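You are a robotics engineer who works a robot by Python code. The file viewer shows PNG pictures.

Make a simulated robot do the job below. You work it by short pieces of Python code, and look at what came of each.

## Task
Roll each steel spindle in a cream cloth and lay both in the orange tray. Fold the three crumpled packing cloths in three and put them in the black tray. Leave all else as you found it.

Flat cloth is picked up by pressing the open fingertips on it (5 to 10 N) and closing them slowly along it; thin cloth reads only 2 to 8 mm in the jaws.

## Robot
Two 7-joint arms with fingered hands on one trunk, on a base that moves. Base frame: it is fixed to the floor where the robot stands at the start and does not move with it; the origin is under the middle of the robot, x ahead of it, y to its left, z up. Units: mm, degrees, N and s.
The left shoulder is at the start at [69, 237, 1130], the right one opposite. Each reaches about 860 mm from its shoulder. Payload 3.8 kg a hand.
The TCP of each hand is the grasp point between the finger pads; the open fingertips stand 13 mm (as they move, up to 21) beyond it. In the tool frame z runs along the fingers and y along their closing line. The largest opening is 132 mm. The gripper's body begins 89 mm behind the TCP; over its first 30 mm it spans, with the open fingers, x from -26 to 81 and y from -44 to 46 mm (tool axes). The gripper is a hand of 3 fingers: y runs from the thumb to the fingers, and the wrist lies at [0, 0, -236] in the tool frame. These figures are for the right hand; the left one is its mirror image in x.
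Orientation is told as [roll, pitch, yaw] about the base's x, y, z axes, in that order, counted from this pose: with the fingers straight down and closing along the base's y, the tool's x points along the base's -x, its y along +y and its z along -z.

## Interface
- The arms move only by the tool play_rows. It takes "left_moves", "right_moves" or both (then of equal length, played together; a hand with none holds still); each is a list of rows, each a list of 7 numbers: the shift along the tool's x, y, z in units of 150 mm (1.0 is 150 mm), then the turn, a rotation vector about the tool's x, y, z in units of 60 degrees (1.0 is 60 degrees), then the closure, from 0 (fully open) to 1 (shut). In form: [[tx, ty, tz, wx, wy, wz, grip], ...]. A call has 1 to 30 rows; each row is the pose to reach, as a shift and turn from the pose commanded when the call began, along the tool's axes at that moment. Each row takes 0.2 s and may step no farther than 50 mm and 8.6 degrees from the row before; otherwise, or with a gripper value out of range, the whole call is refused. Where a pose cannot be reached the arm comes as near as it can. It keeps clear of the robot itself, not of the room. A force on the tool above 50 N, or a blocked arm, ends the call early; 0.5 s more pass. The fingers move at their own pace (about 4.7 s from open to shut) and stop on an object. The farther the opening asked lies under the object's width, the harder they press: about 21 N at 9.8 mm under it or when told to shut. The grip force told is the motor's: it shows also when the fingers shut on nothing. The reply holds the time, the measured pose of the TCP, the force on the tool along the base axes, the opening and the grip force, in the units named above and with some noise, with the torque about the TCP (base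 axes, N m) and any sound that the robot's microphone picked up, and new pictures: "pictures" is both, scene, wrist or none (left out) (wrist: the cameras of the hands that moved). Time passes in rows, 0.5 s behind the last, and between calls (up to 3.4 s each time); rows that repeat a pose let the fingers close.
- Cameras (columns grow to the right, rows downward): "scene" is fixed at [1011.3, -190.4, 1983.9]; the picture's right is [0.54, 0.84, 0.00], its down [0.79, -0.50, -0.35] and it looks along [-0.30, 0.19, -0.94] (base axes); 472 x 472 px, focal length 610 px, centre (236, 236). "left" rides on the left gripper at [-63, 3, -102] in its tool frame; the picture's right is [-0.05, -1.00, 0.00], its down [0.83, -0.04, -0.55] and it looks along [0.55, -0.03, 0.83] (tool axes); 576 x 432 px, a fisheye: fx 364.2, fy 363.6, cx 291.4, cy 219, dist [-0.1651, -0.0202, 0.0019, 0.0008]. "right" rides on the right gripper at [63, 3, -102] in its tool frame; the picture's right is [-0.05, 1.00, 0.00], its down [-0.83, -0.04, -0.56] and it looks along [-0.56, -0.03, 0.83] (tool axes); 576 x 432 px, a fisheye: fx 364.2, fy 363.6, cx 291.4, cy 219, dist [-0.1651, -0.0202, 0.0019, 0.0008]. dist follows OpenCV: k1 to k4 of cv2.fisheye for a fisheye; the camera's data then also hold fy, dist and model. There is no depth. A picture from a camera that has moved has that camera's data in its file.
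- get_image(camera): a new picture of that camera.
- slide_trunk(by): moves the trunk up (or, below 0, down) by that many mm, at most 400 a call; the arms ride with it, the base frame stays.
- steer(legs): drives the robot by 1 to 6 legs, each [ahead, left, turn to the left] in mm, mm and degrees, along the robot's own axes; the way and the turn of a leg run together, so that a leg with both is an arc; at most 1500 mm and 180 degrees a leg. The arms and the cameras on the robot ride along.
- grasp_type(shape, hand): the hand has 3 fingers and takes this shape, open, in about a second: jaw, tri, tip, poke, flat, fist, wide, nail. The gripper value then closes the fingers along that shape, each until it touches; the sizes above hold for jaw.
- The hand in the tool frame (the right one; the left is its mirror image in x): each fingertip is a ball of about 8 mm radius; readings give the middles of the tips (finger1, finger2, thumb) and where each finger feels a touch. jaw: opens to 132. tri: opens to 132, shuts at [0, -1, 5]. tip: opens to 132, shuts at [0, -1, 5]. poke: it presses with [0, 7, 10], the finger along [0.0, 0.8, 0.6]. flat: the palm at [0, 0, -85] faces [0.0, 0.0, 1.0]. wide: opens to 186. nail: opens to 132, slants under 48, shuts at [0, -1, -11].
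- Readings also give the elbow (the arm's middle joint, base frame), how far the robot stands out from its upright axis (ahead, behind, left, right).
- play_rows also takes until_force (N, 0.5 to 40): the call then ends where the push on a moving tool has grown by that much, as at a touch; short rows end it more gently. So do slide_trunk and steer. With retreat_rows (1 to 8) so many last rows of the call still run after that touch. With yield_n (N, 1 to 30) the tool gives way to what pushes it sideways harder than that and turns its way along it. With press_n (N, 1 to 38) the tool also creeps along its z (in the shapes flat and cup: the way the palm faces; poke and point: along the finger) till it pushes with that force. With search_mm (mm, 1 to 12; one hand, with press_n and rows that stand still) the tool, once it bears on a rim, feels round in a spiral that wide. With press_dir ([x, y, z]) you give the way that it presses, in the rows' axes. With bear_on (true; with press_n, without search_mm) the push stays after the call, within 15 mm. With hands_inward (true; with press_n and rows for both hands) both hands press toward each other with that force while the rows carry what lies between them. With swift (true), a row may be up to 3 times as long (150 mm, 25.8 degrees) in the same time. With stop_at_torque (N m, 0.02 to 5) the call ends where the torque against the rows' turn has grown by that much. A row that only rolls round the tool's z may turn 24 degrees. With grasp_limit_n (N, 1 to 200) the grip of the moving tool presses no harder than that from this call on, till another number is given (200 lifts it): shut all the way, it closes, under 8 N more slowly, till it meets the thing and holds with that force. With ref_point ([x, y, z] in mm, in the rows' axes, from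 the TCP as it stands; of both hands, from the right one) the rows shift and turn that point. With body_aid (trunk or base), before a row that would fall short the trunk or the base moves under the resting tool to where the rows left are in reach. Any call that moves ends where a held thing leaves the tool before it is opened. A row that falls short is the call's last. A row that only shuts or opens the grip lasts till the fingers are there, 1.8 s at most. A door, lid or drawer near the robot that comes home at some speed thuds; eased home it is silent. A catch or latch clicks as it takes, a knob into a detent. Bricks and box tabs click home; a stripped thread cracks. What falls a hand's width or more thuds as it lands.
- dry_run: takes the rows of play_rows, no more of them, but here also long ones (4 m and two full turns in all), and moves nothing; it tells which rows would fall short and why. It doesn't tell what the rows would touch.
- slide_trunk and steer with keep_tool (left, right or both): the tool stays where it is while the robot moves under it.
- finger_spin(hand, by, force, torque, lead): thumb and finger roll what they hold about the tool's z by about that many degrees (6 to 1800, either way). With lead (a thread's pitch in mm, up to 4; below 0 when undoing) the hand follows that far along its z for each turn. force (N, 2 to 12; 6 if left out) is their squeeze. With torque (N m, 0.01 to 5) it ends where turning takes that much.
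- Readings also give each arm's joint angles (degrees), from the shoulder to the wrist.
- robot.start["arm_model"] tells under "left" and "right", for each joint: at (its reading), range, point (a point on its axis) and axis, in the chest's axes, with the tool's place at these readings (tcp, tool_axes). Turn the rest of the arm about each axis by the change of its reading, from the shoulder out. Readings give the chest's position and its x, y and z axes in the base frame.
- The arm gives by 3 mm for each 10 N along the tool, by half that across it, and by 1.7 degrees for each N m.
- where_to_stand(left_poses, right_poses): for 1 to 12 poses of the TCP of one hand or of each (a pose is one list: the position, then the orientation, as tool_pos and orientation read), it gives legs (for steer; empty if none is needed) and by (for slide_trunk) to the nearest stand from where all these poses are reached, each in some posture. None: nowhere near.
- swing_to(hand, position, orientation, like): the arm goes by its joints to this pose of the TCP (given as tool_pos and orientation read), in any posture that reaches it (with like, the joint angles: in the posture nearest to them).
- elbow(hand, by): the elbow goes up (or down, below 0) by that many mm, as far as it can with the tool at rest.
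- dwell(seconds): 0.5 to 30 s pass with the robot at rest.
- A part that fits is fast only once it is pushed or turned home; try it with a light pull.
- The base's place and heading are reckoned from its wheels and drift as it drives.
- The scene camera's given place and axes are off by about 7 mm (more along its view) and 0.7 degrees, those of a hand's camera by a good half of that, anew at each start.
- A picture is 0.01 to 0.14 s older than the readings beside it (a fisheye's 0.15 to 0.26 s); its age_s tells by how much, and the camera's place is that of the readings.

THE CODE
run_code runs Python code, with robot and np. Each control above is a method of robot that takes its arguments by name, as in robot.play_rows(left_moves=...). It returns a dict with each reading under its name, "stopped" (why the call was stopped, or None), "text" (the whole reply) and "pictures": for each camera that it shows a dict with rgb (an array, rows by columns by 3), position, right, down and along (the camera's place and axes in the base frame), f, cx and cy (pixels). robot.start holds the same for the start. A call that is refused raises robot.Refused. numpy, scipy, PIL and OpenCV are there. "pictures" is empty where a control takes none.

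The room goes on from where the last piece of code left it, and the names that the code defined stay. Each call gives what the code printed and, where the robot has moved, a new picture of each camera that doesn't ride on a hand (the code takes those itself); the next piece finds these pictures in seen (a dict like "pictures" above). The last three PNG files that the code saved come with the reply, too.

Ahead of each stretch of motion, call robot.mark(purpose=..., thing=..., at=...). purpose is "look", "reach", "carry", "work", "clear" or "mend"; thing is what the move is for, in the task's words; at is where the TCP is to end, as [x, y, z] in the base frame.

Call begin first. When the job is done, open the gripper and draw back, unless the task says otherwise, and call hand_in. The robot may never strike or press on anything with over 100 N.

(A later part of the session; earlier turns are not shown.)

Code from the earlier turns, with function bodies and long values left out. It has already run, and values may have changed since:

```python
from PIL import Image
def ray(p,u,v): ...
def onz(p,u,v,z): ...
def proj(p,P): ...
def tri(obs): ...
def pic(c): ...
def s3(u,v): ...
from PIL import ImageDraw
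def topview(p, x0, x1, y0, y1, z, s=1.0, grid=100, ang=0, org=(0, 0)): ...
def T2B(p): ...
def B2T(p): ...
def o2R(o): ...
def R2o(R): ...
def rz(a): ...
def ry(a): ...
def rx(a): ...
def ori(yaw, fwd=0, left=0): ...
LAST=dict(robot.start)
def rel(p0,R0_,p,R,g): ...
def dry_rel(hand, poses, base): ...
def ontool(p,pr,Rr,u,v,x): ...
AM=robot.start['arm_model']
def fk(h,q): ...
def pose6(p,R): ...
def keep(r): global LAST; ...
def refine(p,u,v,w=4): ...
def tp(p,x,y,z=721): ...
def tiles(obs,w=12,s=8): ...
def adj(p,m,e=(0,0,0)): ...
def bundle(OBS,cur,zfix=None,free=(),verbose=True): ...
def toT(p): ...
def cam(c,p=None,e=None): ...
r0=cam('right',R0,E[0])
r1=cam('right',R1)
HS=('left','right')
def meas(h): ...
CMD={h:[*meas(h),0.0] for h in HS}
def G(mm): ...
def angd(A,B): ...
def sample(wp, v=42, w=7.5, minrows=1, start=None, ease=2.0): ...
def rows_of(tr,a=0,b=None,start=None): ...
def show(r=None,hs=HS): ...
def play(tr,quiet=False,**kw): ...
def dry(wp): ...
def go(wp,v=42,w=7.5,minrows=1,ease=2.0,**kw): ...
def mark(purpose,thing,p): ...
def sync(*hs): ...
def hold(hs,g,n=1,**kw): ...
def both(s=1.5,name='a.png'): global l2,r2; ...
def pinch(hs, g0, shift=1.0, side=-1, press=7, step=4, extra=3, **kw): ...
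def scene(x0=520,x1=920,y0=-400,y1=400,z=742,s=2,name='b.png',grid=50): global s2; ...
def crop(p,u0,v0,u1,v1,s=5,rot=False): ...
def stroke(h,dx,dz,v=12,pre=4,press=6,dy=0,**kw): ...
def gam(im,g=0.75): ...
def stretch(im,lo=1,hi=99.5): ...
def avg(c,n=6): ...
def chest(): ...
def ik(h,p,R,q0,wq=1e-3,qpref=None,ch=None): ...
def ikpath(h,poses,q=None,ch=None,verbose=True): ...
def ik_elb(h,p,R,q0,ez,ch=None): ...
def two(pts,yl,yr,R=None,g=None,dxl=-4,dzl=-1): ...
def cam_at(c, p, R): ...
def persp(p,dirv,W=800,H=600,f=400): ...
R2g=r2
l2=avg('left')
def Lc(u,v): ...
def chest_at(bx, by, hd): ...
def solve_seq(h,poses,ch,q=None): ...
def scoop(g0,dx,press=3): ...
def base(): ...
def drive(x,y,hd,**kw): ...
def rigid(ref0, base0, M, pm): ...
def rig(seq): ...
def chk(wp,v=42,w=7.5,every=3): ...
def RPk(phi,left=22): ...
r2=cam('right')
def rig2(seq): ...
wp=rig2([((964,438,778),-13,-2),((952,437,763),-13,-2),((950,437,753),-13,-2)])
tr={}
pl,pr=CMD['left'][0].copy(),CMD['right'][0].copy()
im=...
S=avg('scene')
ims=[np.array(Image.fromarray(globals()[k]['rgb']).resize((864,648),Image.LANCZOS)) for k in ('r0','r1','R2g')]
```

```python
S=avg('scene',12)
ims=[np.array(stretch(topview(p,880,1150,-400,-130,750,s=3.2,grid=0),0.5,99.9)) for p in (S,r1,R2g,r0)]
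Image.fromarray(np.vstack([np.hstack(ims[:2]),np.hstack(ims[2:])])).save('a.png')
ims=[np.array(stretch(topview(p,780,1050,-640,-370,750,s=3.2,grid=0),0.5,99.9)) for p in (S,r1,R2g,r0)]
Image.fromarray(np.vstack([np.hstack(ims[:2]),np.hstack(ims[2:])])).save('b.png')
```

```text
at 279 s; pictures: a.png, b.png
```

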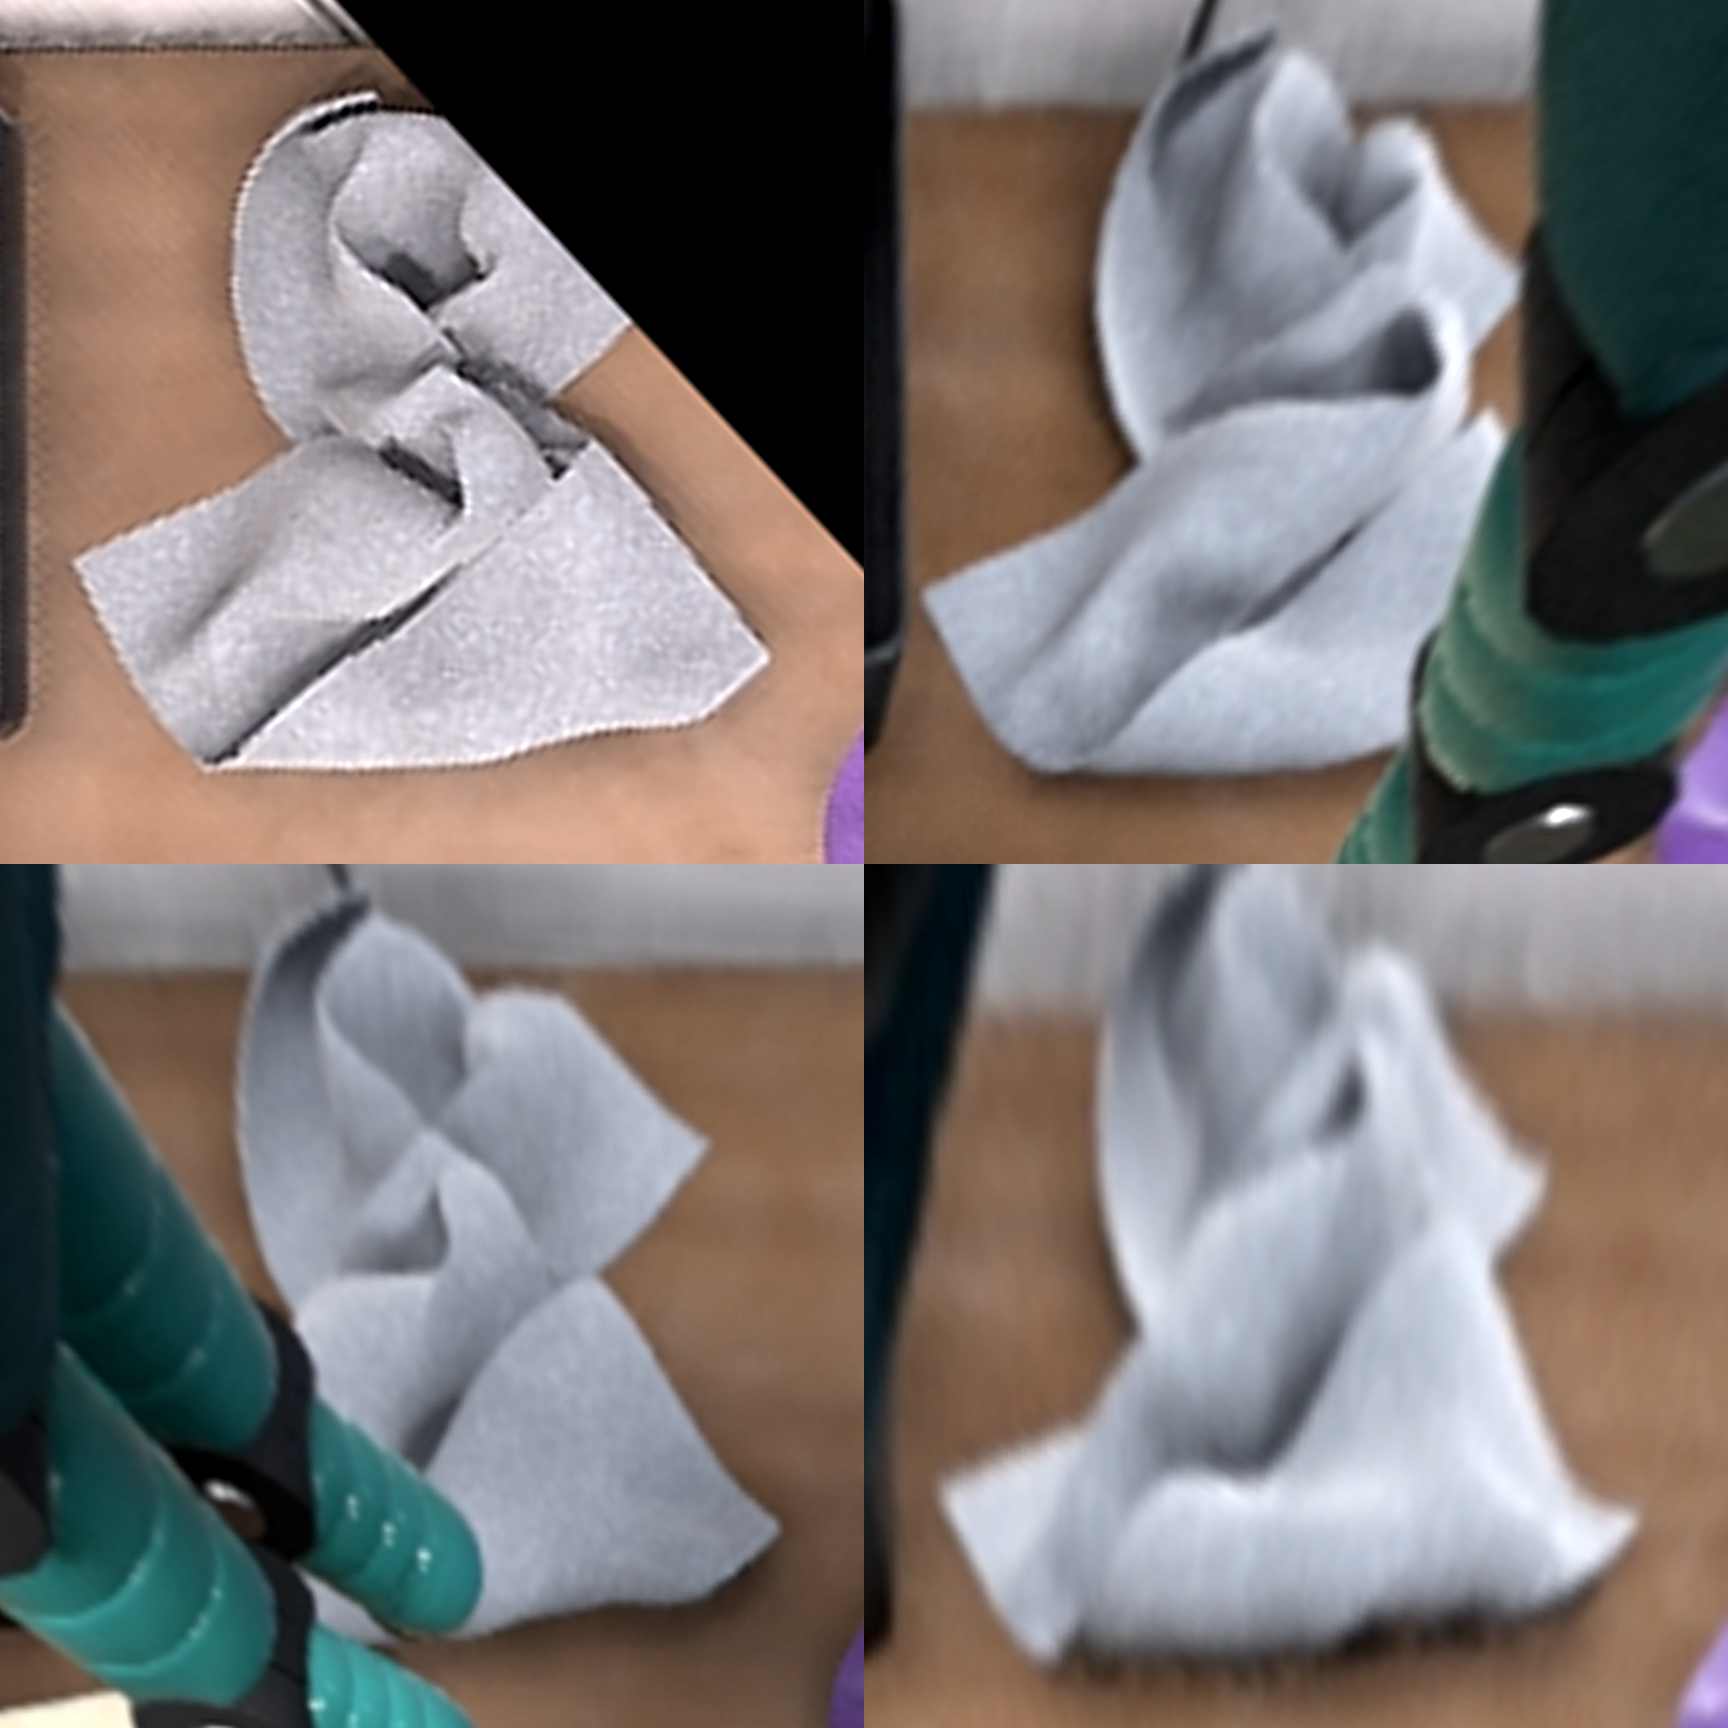

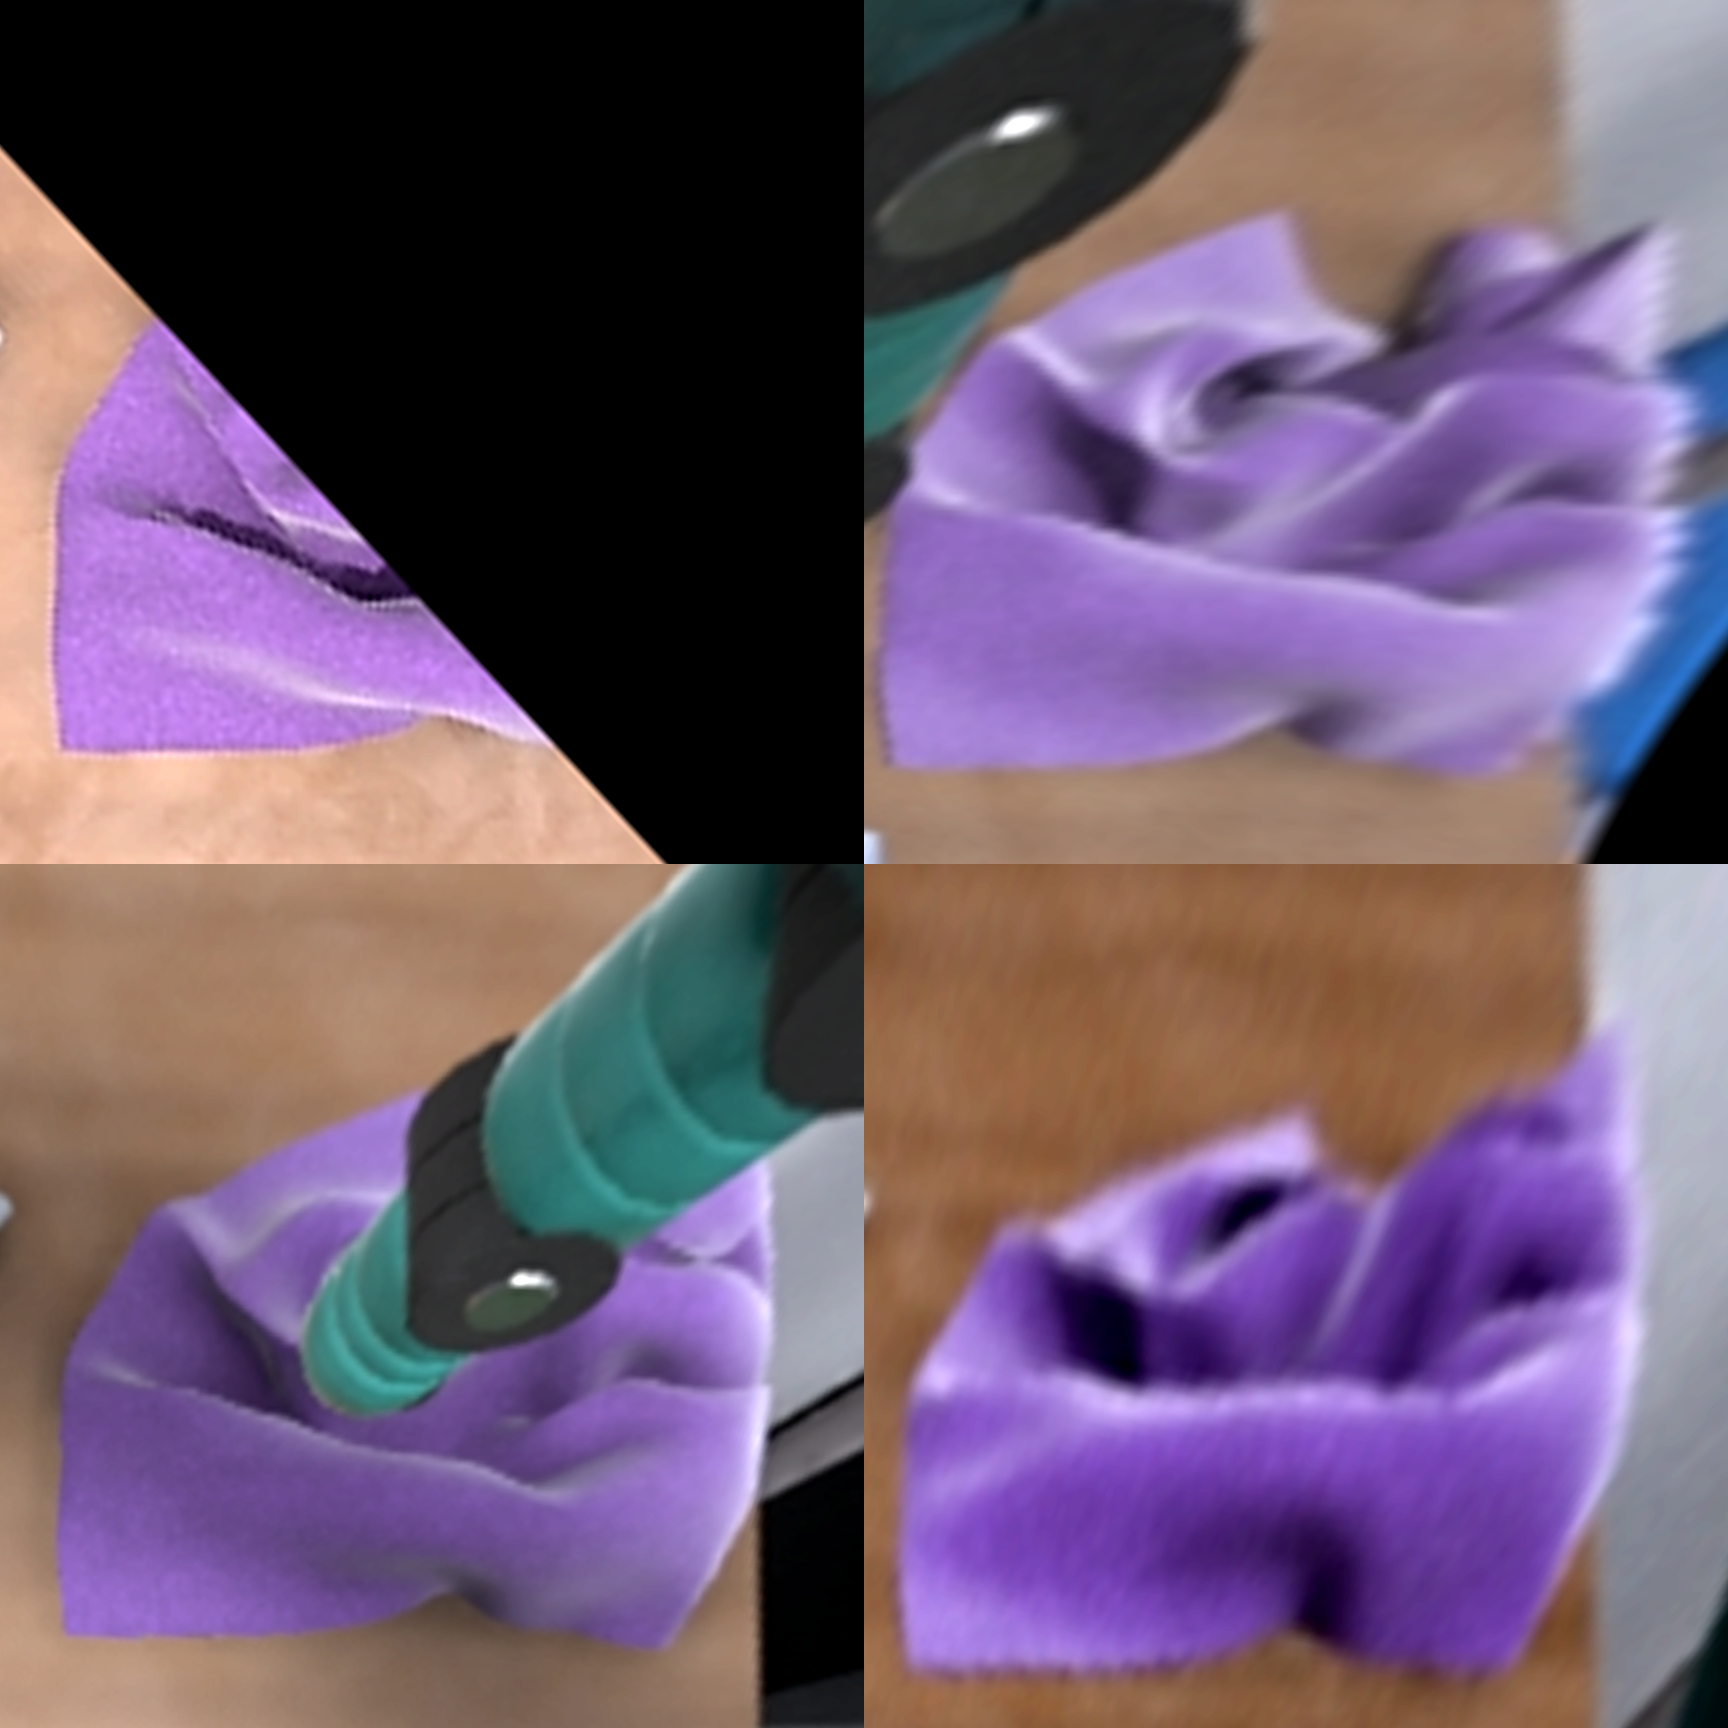

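```python
mark('reach','gray packing cloth',(966,-181,756))
drive(335,20,0)
both();scene(520,1160,-640,400,z=745,s=1.4)
```

```text
t 281.2 stopped: None
 left: p [953.  143.4 844.5] cmd err [0. 0. 0.] 0.0deg F [-0.1 -0.3  0. ] gap 63.3 grip 0.1 elbow [ 720.  332. 1080.] q [94.2, 39.6, -62.5, 63.4, -99.3, 90.6, 13.1]
 right: p [901.9  49.3 849.5] cmd err [0. 0. 0.] 0.0deg F [-0.2  0.3 -0.2] gap 61.6 grip 0.0 elbow [ 721. -203. 1072.] q [98.5, 21.3, -62.4, 63.3, 75.4, -91.0, -90.1]
base [336.3  19.   -0.8] [690.0, 280.0, 390.0, 310.0]
at 281 s; pictures: scene, a.png, b.png
```

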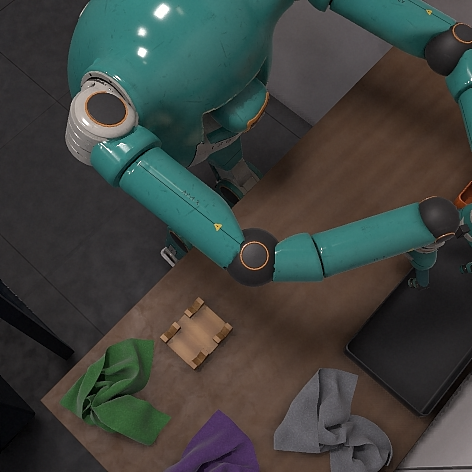

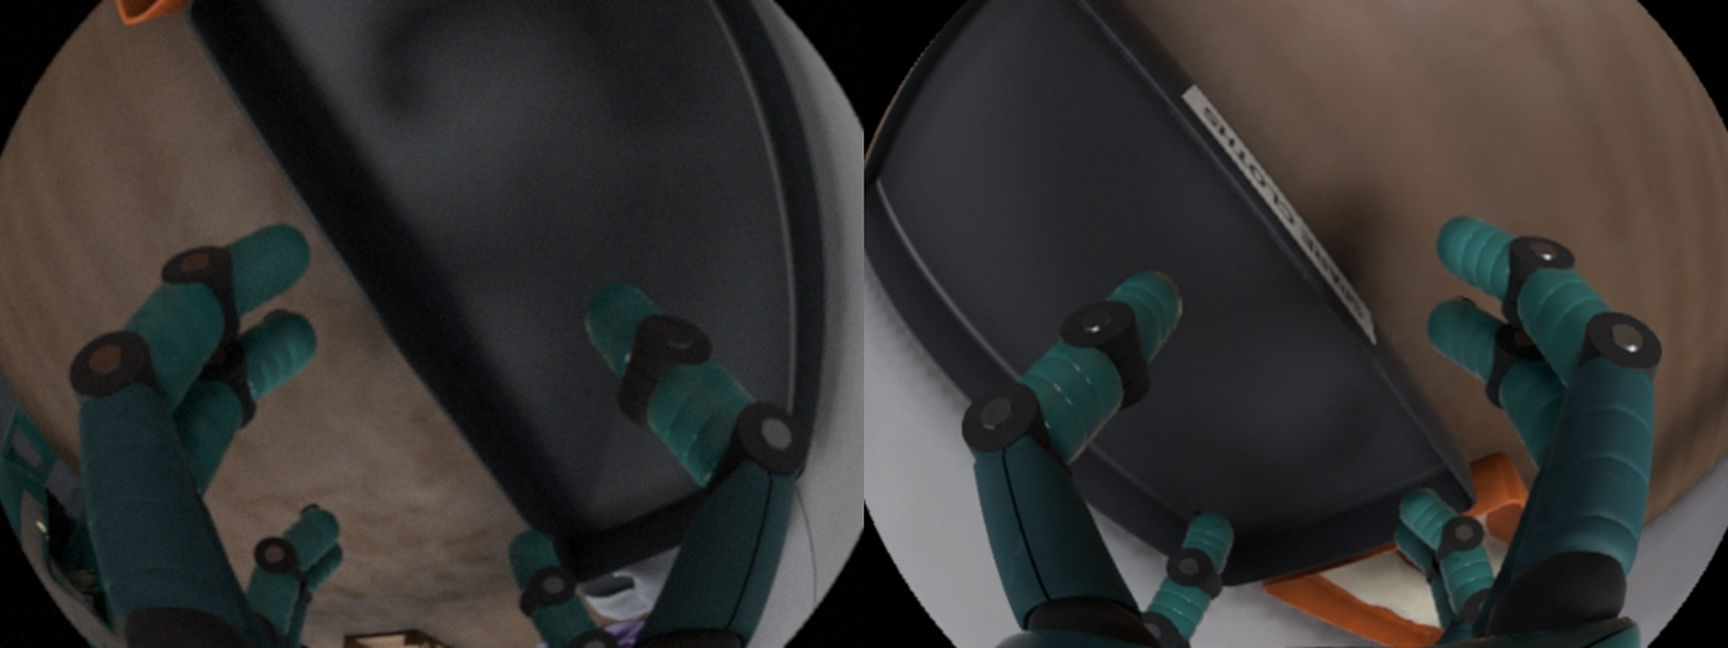

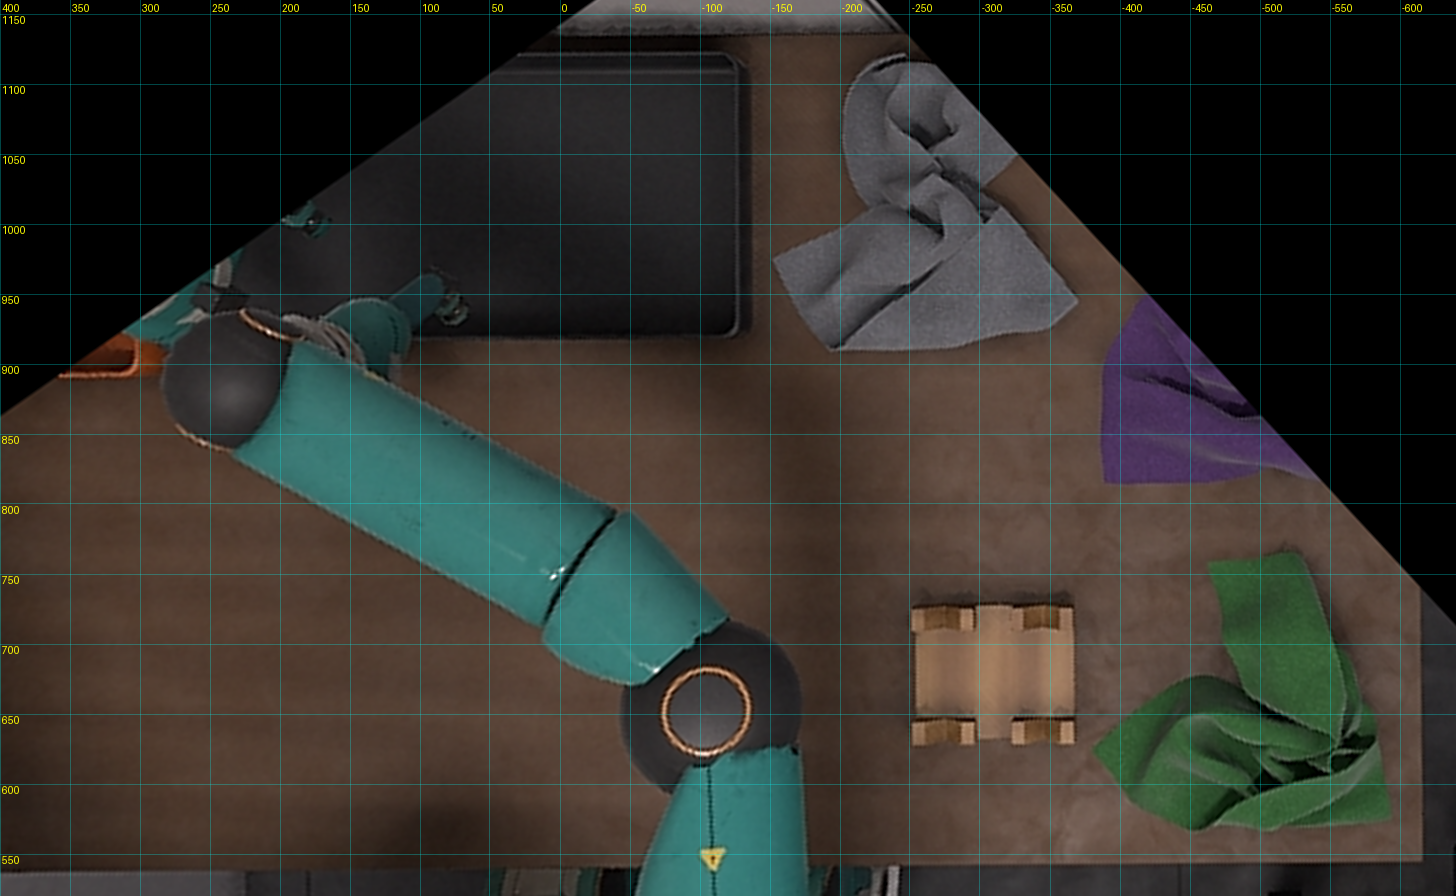

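```python
S=avg('scene')
ims=[np.array(gam(topview(p,860,1160,-180,320,778,s=1.7,grid=50),.6)) for p in (S,l2,r2)]
Image.fromarray(np.vstack([np.hstack(ims[:2]),np.hstack([ims[2],ims[2]*0])])).save('a.png')
def chk2(wp,v=42,w=7.5,verbose=0):
    tr=sample(wp,v,w);out={}
    for h,l in tr.items():
        res=ikpath(h,[(x[0],x[1]) for x in l]);rg=np.array(AM[h]['range'])
        Q=np.array([r[0] for r in res]);E=np.array([r[1] for r in res]);err=np.array([r[2] for r in res])
        print(h,len(l),'rows; maxerr',err.max().round(1),'at',err.argmax(),'margins',np.minimum(Q-rg[:,0],rg[:,1]-Q).min(0).round(0),'elbow min',E.min(0).round(0),'max',E.max(0).round(0),'q end',Q[-1].round(0))
        if verbose:
            for i in range(0,len(l),verbose): print('   ',i,l[i][0].round(0),Q[i].round(0),E[i].round(0),err[i].round(1))
        out[h]=(Q,E)
    return out
def corner_pose(c,e1,body,along=23,inside=30):
    # c: corner, e1: direction of the held edge, body: any direction into the cloth
    e1=np.array(e1,float);e1/=np.linalg.norm(e1);n=np.array([-e1[1],e1[0]]);n*=np.sign(n@np.array(body,float))
    return np.array(c,float)+along*e1+inside*n,np.degrees(np.arctan2(e1[1],e1[0])),n
pg,ps,n=corner_pose((975,-152),(.40,-.92),(-.3,-1));print(pg,ps)
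wp={'right':[((925,-80,850),ori(0),G(38)),((*pg,815),ori(ps),None),((*pg,756),None,None),((930,-185,950),ori(ps,10),None),((850,-150,1230),ori(-20,40),None),((740,200,1230),ori(90,30,25),None),((720,-130,810),ori(90),None)],
    'left':[((925,240,870),ori(75),G(42)),((890,340,880),ori(90),None),None,None,None,None,None]}
o=chk2(wp,verbose=6)
```

```text
[ 956.65859887 -185.05439464] -66.5014343240479
right 81 rows; maxerr 0.0 at 28 margins [34. 44. 82. 19. 75.  0. 73.] elbow min [ 646. -420. 1018.] max [ 723. -145. 1287.] q end [ 80.  59. -65. 124.  76. -89. -99.]
    0 [903.  43. 850.] [ 98.  22. -62.  64.  75. -91. -88.] [ 720. -208. 1072.] 0.0
    6 [915. -29. 850.] [ 94.  30. -59.  69.  75. -94. -61.] [ 717. -260. 1066.] 0.0
    12 [928. -91. 850.] [ 92.  36. -56.  69.  74. -96. -36.] [ 710. -295. 1063.] 0.0
    18 [ 947. -155.  840.] [ 89.  41. -53.  66.  73. -95. -13.] [ 700. -323. 1058.] 0.0
    24 [ 957. -185.  806.] [ 85.  40. -52.  61.  70. -92.  10.] [ 694. -328. 1040.] 0.0
    30 [ 942. -185.  872.] [ 85.  48. -48.  79.  70. -96.  19.] [ 682. -367. 1060.] 0.0
    36 [ 904. -179. 1076.] [ 100.   58.  -42.   98.   75. -109.   15.] [ 677. -388. 1156.] 0.0
    42 [ 855. -154. 1228.] [ 115.   61.  -38.  106.   78. -114.   -4.] [ 663. -384. 1232.] 0.0
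    48 [ 812.  -67. 1230.] [ 119.   54.  -39.  114.   80. -111.  -19.] [ 679. -347. 1245.] 0.0
    54 [ 771.   90. 1230.] [ 129.   34.  -46.  105.   77. -106.  -37.] [ 697. -229. 1273.] 0.0
    60 [ 743.  196. 1230.] [135.  22. -49.  91.  78. -99. -68.] [ 683. -151. 1286.] 0.0
    66 [ 732.  178. 1191.] [ 132.   22.  -49.   90.   86. -102.  -77.] [ 692. -154. 1269.] 0.0
    72 [ 724.   86. 1055.] [ 114.   31.  -53.  110.   89. -102.  -75.] [ 723. -231. 1182.] 0.0
    78 [720. -78. 862.] [ 87.  52. -62. 125.  80. -94. -91.] [ 676. -382. 1073.] 0.0
left 81 rows; maxerr 0.0 at 1 margins [ 76.  63.  85.  57.  65.  22. 136.] elbow min [ 631.  337. 1081.] max [ 718.  489. 1109.] q end [ 83.  71. -56.  87. -93.  92.  36.]
    0 [952. 148. 846.] [ 94.  40. -62.  64. -99.  91.  14.] [ 718.  337. 1081.] 0.0
    6 [937. 199. 862.] [ 92.  49. -61.  73. -98.  92.  22.] [ 702.  385. 1088.] 0.0
    12 [922. 250. 871.] [ 89.  57. -59.  80. -97.  93.  28.] [ 681.  426. 1095.] 0.0
    18 [901. 310. 878.] [ 85.  67. -57.  85. -94.  92.  31.] [ 648.  470. 1104.] 0.0
    24 [890. 340. 880.] [ 83.  71. -56.  87. -93.  92.  36.] [ 631.  489. 1109.] 0.0
    30 [890. 340. 880.] [ 83.  71. -56.  87. -93.  92.  36.] [ 631.  489. 1109.] 0.0
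    36 [890. 340. 880.] [ 83.  71. -56.  87. -93.  92.  36.] [ 631.  489. 1109.] 0.0
    42 [890. 340. 880.] [ 83.  71. -56.  87. -93.  92.  36.] [ 631.  489. 1109.] 0.0
    48 [890. 340. 880.] [ 83.  71. -56.  87. -93.  92.  36.] [ 631.  489. 1109.] 0.0
    54 [890. 340. 880.] [ 83.  71. -56.  87. -93.  92.  36.] [ 631.  489. 1109.] 0.0
    60 [890. 340. 880.] [ 83.  71. -56.  87. -93.  92.  36.] [ 631.  489. 1109.] 0.0
    66 [890. 340. 880.] [ 83.  71. -56.  87. -93.  92.  36.] [ 631.  489. 1109.] 0.0
    72 [890. 340. 880.] [ 83.  71. -56.  87. -93.  92.  36.] [ 631.  489. 1109.] 0.0
    78 [890. 340. 880.] [ 83.  71. -56.  87. -93.  92.  36.] [ 631.  489. 1109.] 0.0
at 281 s; pictures: a.png
```

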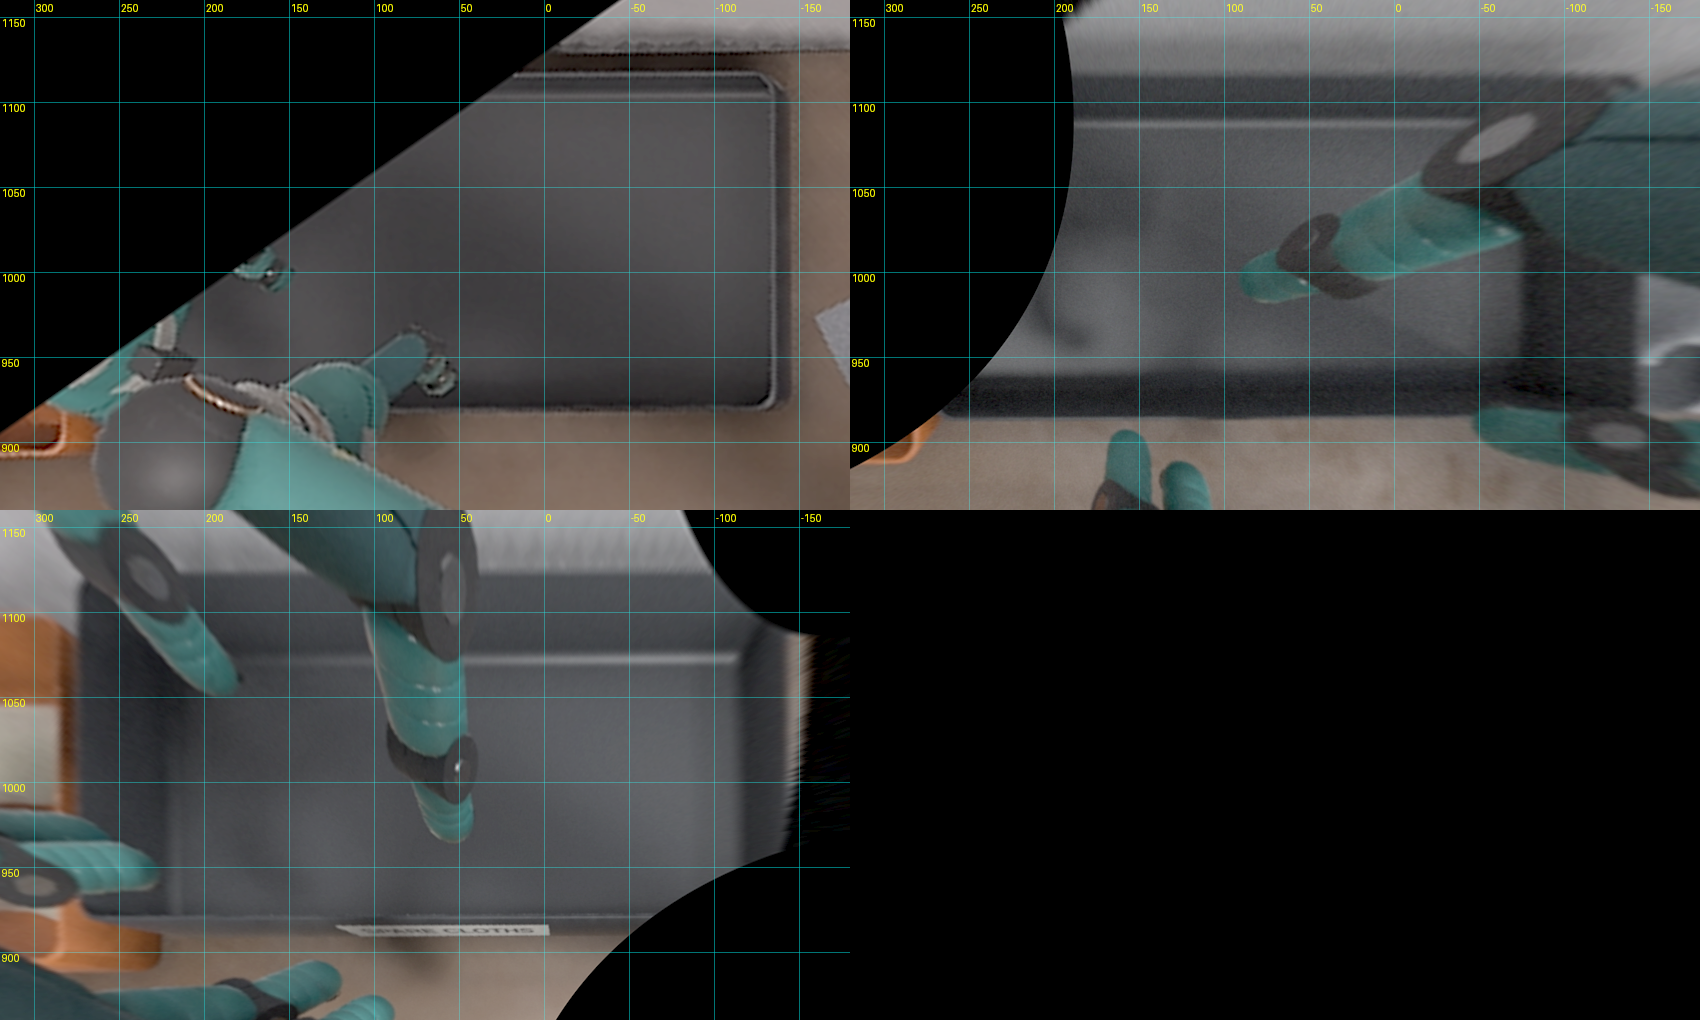

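```python
wp={'right':[((925,-80,850),ori(0),G(40)),((pg[0]+2,pg[1]-4,812),ori(ps),None)],
    'left':[((925,240,870),ori(75),G(42)),((890,340,880),ori(90),None)]}
go(wp,w=8)
r2=avg('right',3)
Image.fromarray(r2['rgb']).resize((1152,864),Image.LANCZOS).save('a.png')
def digits(h,p,R,gap):
    y=gap/2+8;s=1 if h=='right' else -1
    return [np.array(p,float)+R@np.array(v) for v in ((12,y,5),(-12,y,5),(0,-y,4))]
def tv(p,x0,x1,y0,y1,z,s,pts=(),grid=50,g=.8):
    im=gam(topview(p,x0,x1,y0,y1,z,s=s,grid=grid),g);d=ImageDraw.Draw(im)
    for q in pts:
        u,v=(y1-q[1])*s,(x1-q[0])*s;d.ellipse([u-8*s,v-8*s,u+8*s,v+8*s],outline=(255,0,0))
    return im
tv(r2,880,1060,-300,-110,743,5,digits('right',[*CMD['right'][0][:2],756],CMD['right'][1],40)).save('b.png')
```

```text
t 285.1 stopped: None
 right: p [ 959.  -189.8  811.8] cmd err [ 0.3 -0.8 -0.2] 0.1deg F [-0.1  0.2  0. ] gap 39.5 grip 0.1 elbow [ 694. -328. 1040.] q [85.0, 40.3, -49.9, 61.1, 68.7, -93.5, 9.4]
 left: p [890.9 339.3 879.3] cmd err [ 0.9 -0.7 -0.7] 0.4deg F [ 0.5 -0.2 -0.1] gap 42.3 grip 0.1 elbow [ 630.  489. 1109.] q [82.3, 70.9, -55.3, 87.5, -93.3, 91.4, 35.3]
 > left joints allow a turn about the tool's z of: [200.0, -130.0]
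 > right joints allow a turn about the tool's z of: [170.0, -180.0]
at 285 s; pictures: scene, a.png, b.png
```

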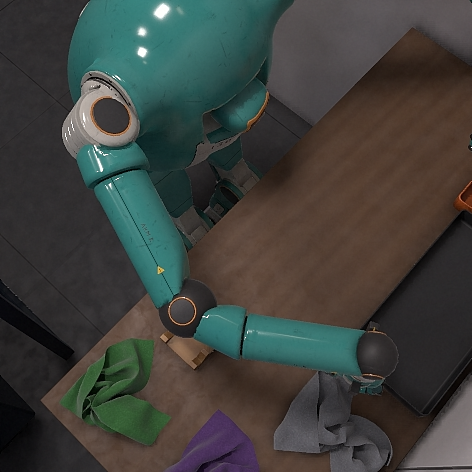

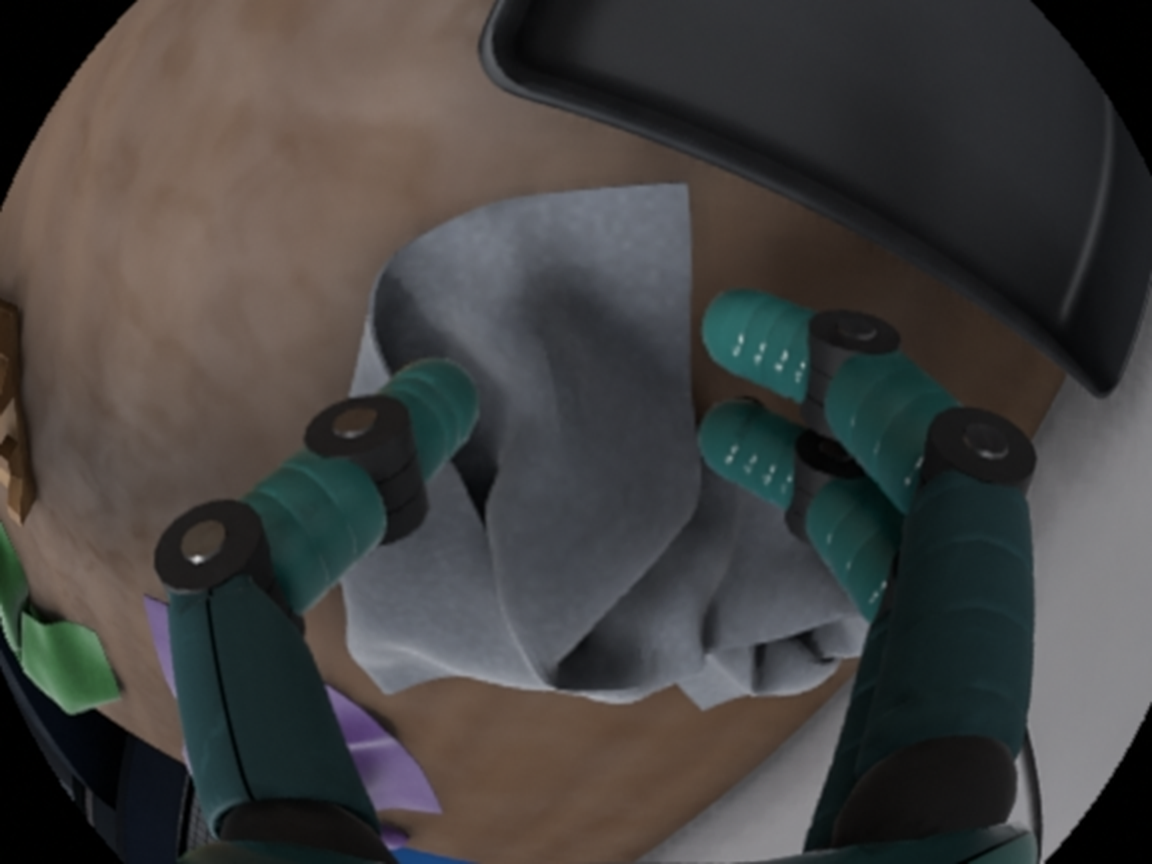

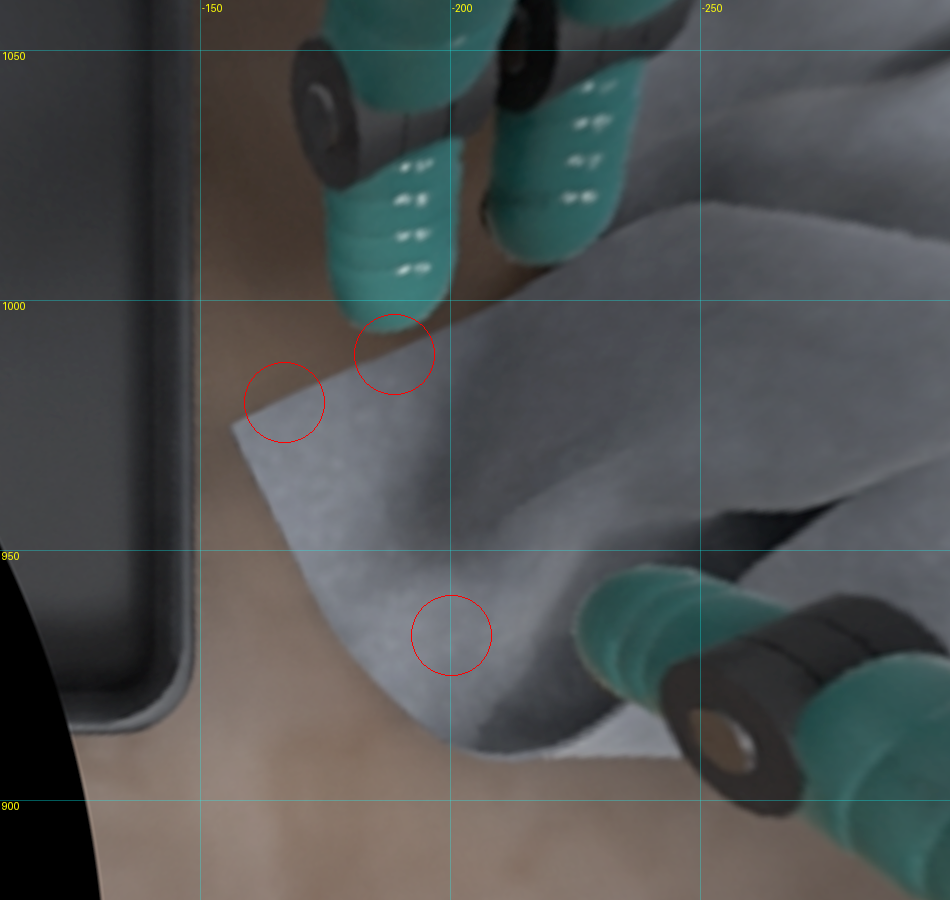

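```python
go({'right':[((955,-192,775),ori(-69),G(42)),((955,-192,758),None,None)]},v=[16,8],quiet=True)
hold('right',None,3,press_n=7,quiet=True)
pinch(['right'],42,shift=0.0)
both()
```

```text
t 292.0 stopped: None
 right: p [ 955.7 -191.7  754.3] cmd err [-0.3  0.3 -2.3] 0.1deg F [0.5 0.9 7.5] gap 4.9 grip 20.6 elbow [ 688. -323. 1017.] q [81.4, 38.2, -52.6, 57.6, 67.4, -86.9, 10.3]
 > right joints allow a turn about the tool's z of: [170.0, -180.0]
at 292 s; pictures: scene, a.png
```

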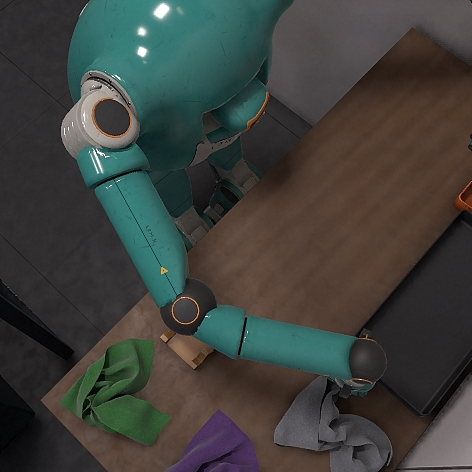

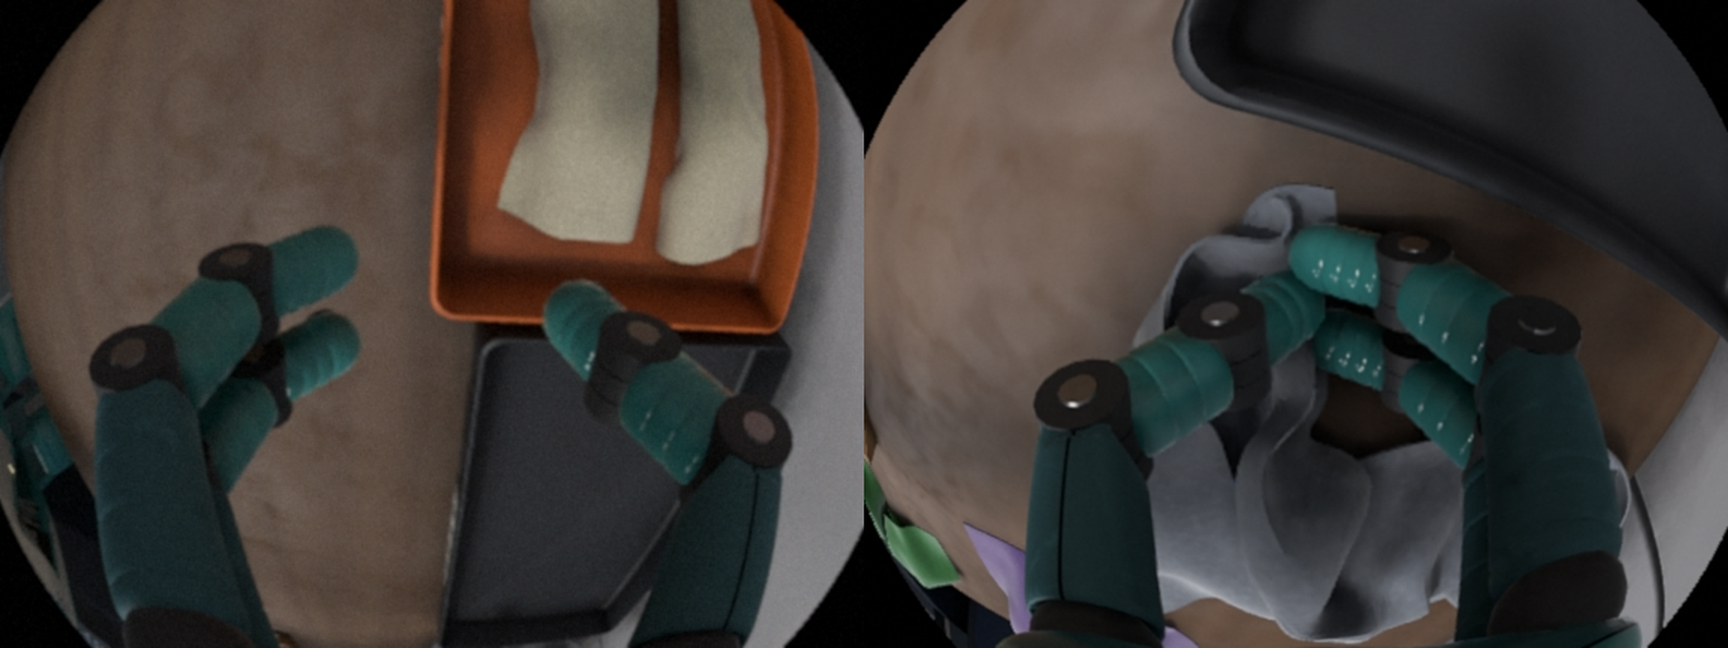

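```python
mark('carry','gray packing cloth',(720,-130,810))
go({'right':[((952,-196,810),None,None)]},v=9)
both()
```

```text
t 294.2 stopped: None
 right: p [ 951.6 -196.3  806.9] cmd err [-0.4 -0.3 -3.1] 0.2deg F [-0.2  0.4 -0.2] gap 1.8 grip 21.2 elbow [ 689. -338. 1037.] q [83.6, 41.9, -50.2, 63.7, 69.3, -93.1, 12.8]
 > right joints allow a turn about the tool's z of: [210.0, -180.0]
at 294 s; pictures: scene, a.png
```

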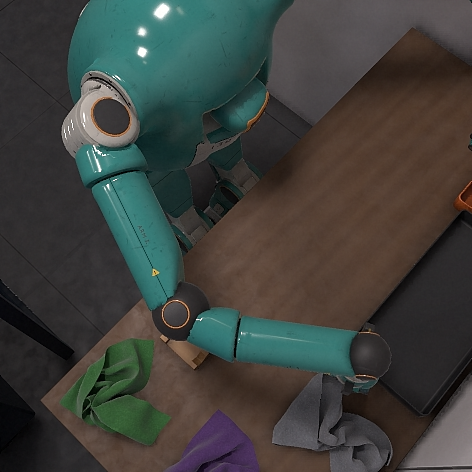

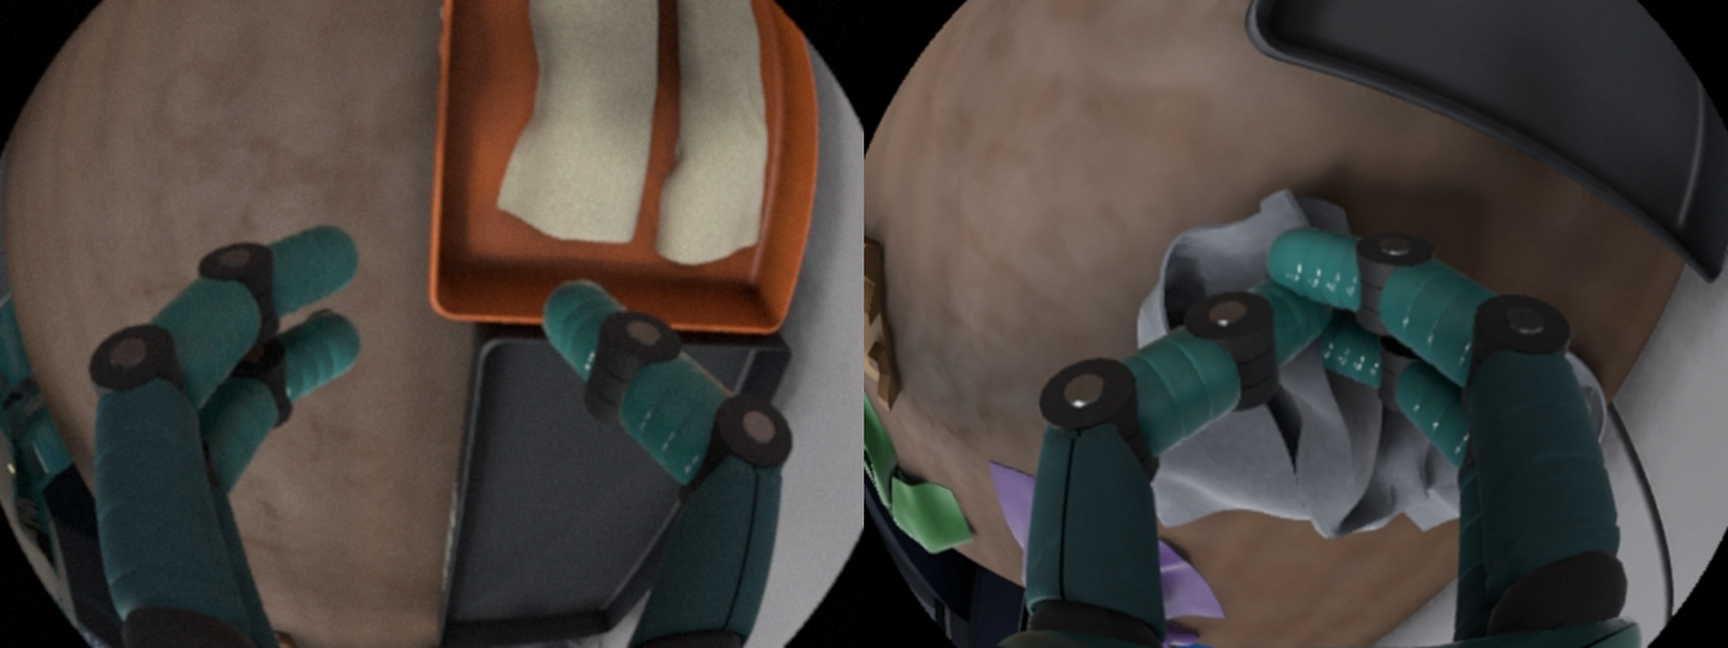

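```python
r2=avg('right',6)
stretch(Image.fromarray(r2['rgb'][100:370,160:430]).resize((1215,1215),Image.LANCZOS),.5,99.7).save('a.png')
print([l for l in LAST['text'].split('\n') if l.startswith('right_fingert') or 'touch' in l])
scene(850,1160,-400,-80,z=750,s=3.5)
```

```text
['right_fingertips: [[12.0, 0.0, 1.2], [-12.3, 6.1, 3.4], [0.1, -3.2, 1.1]]']
at 294 s; pictures: a.png, b.png
```

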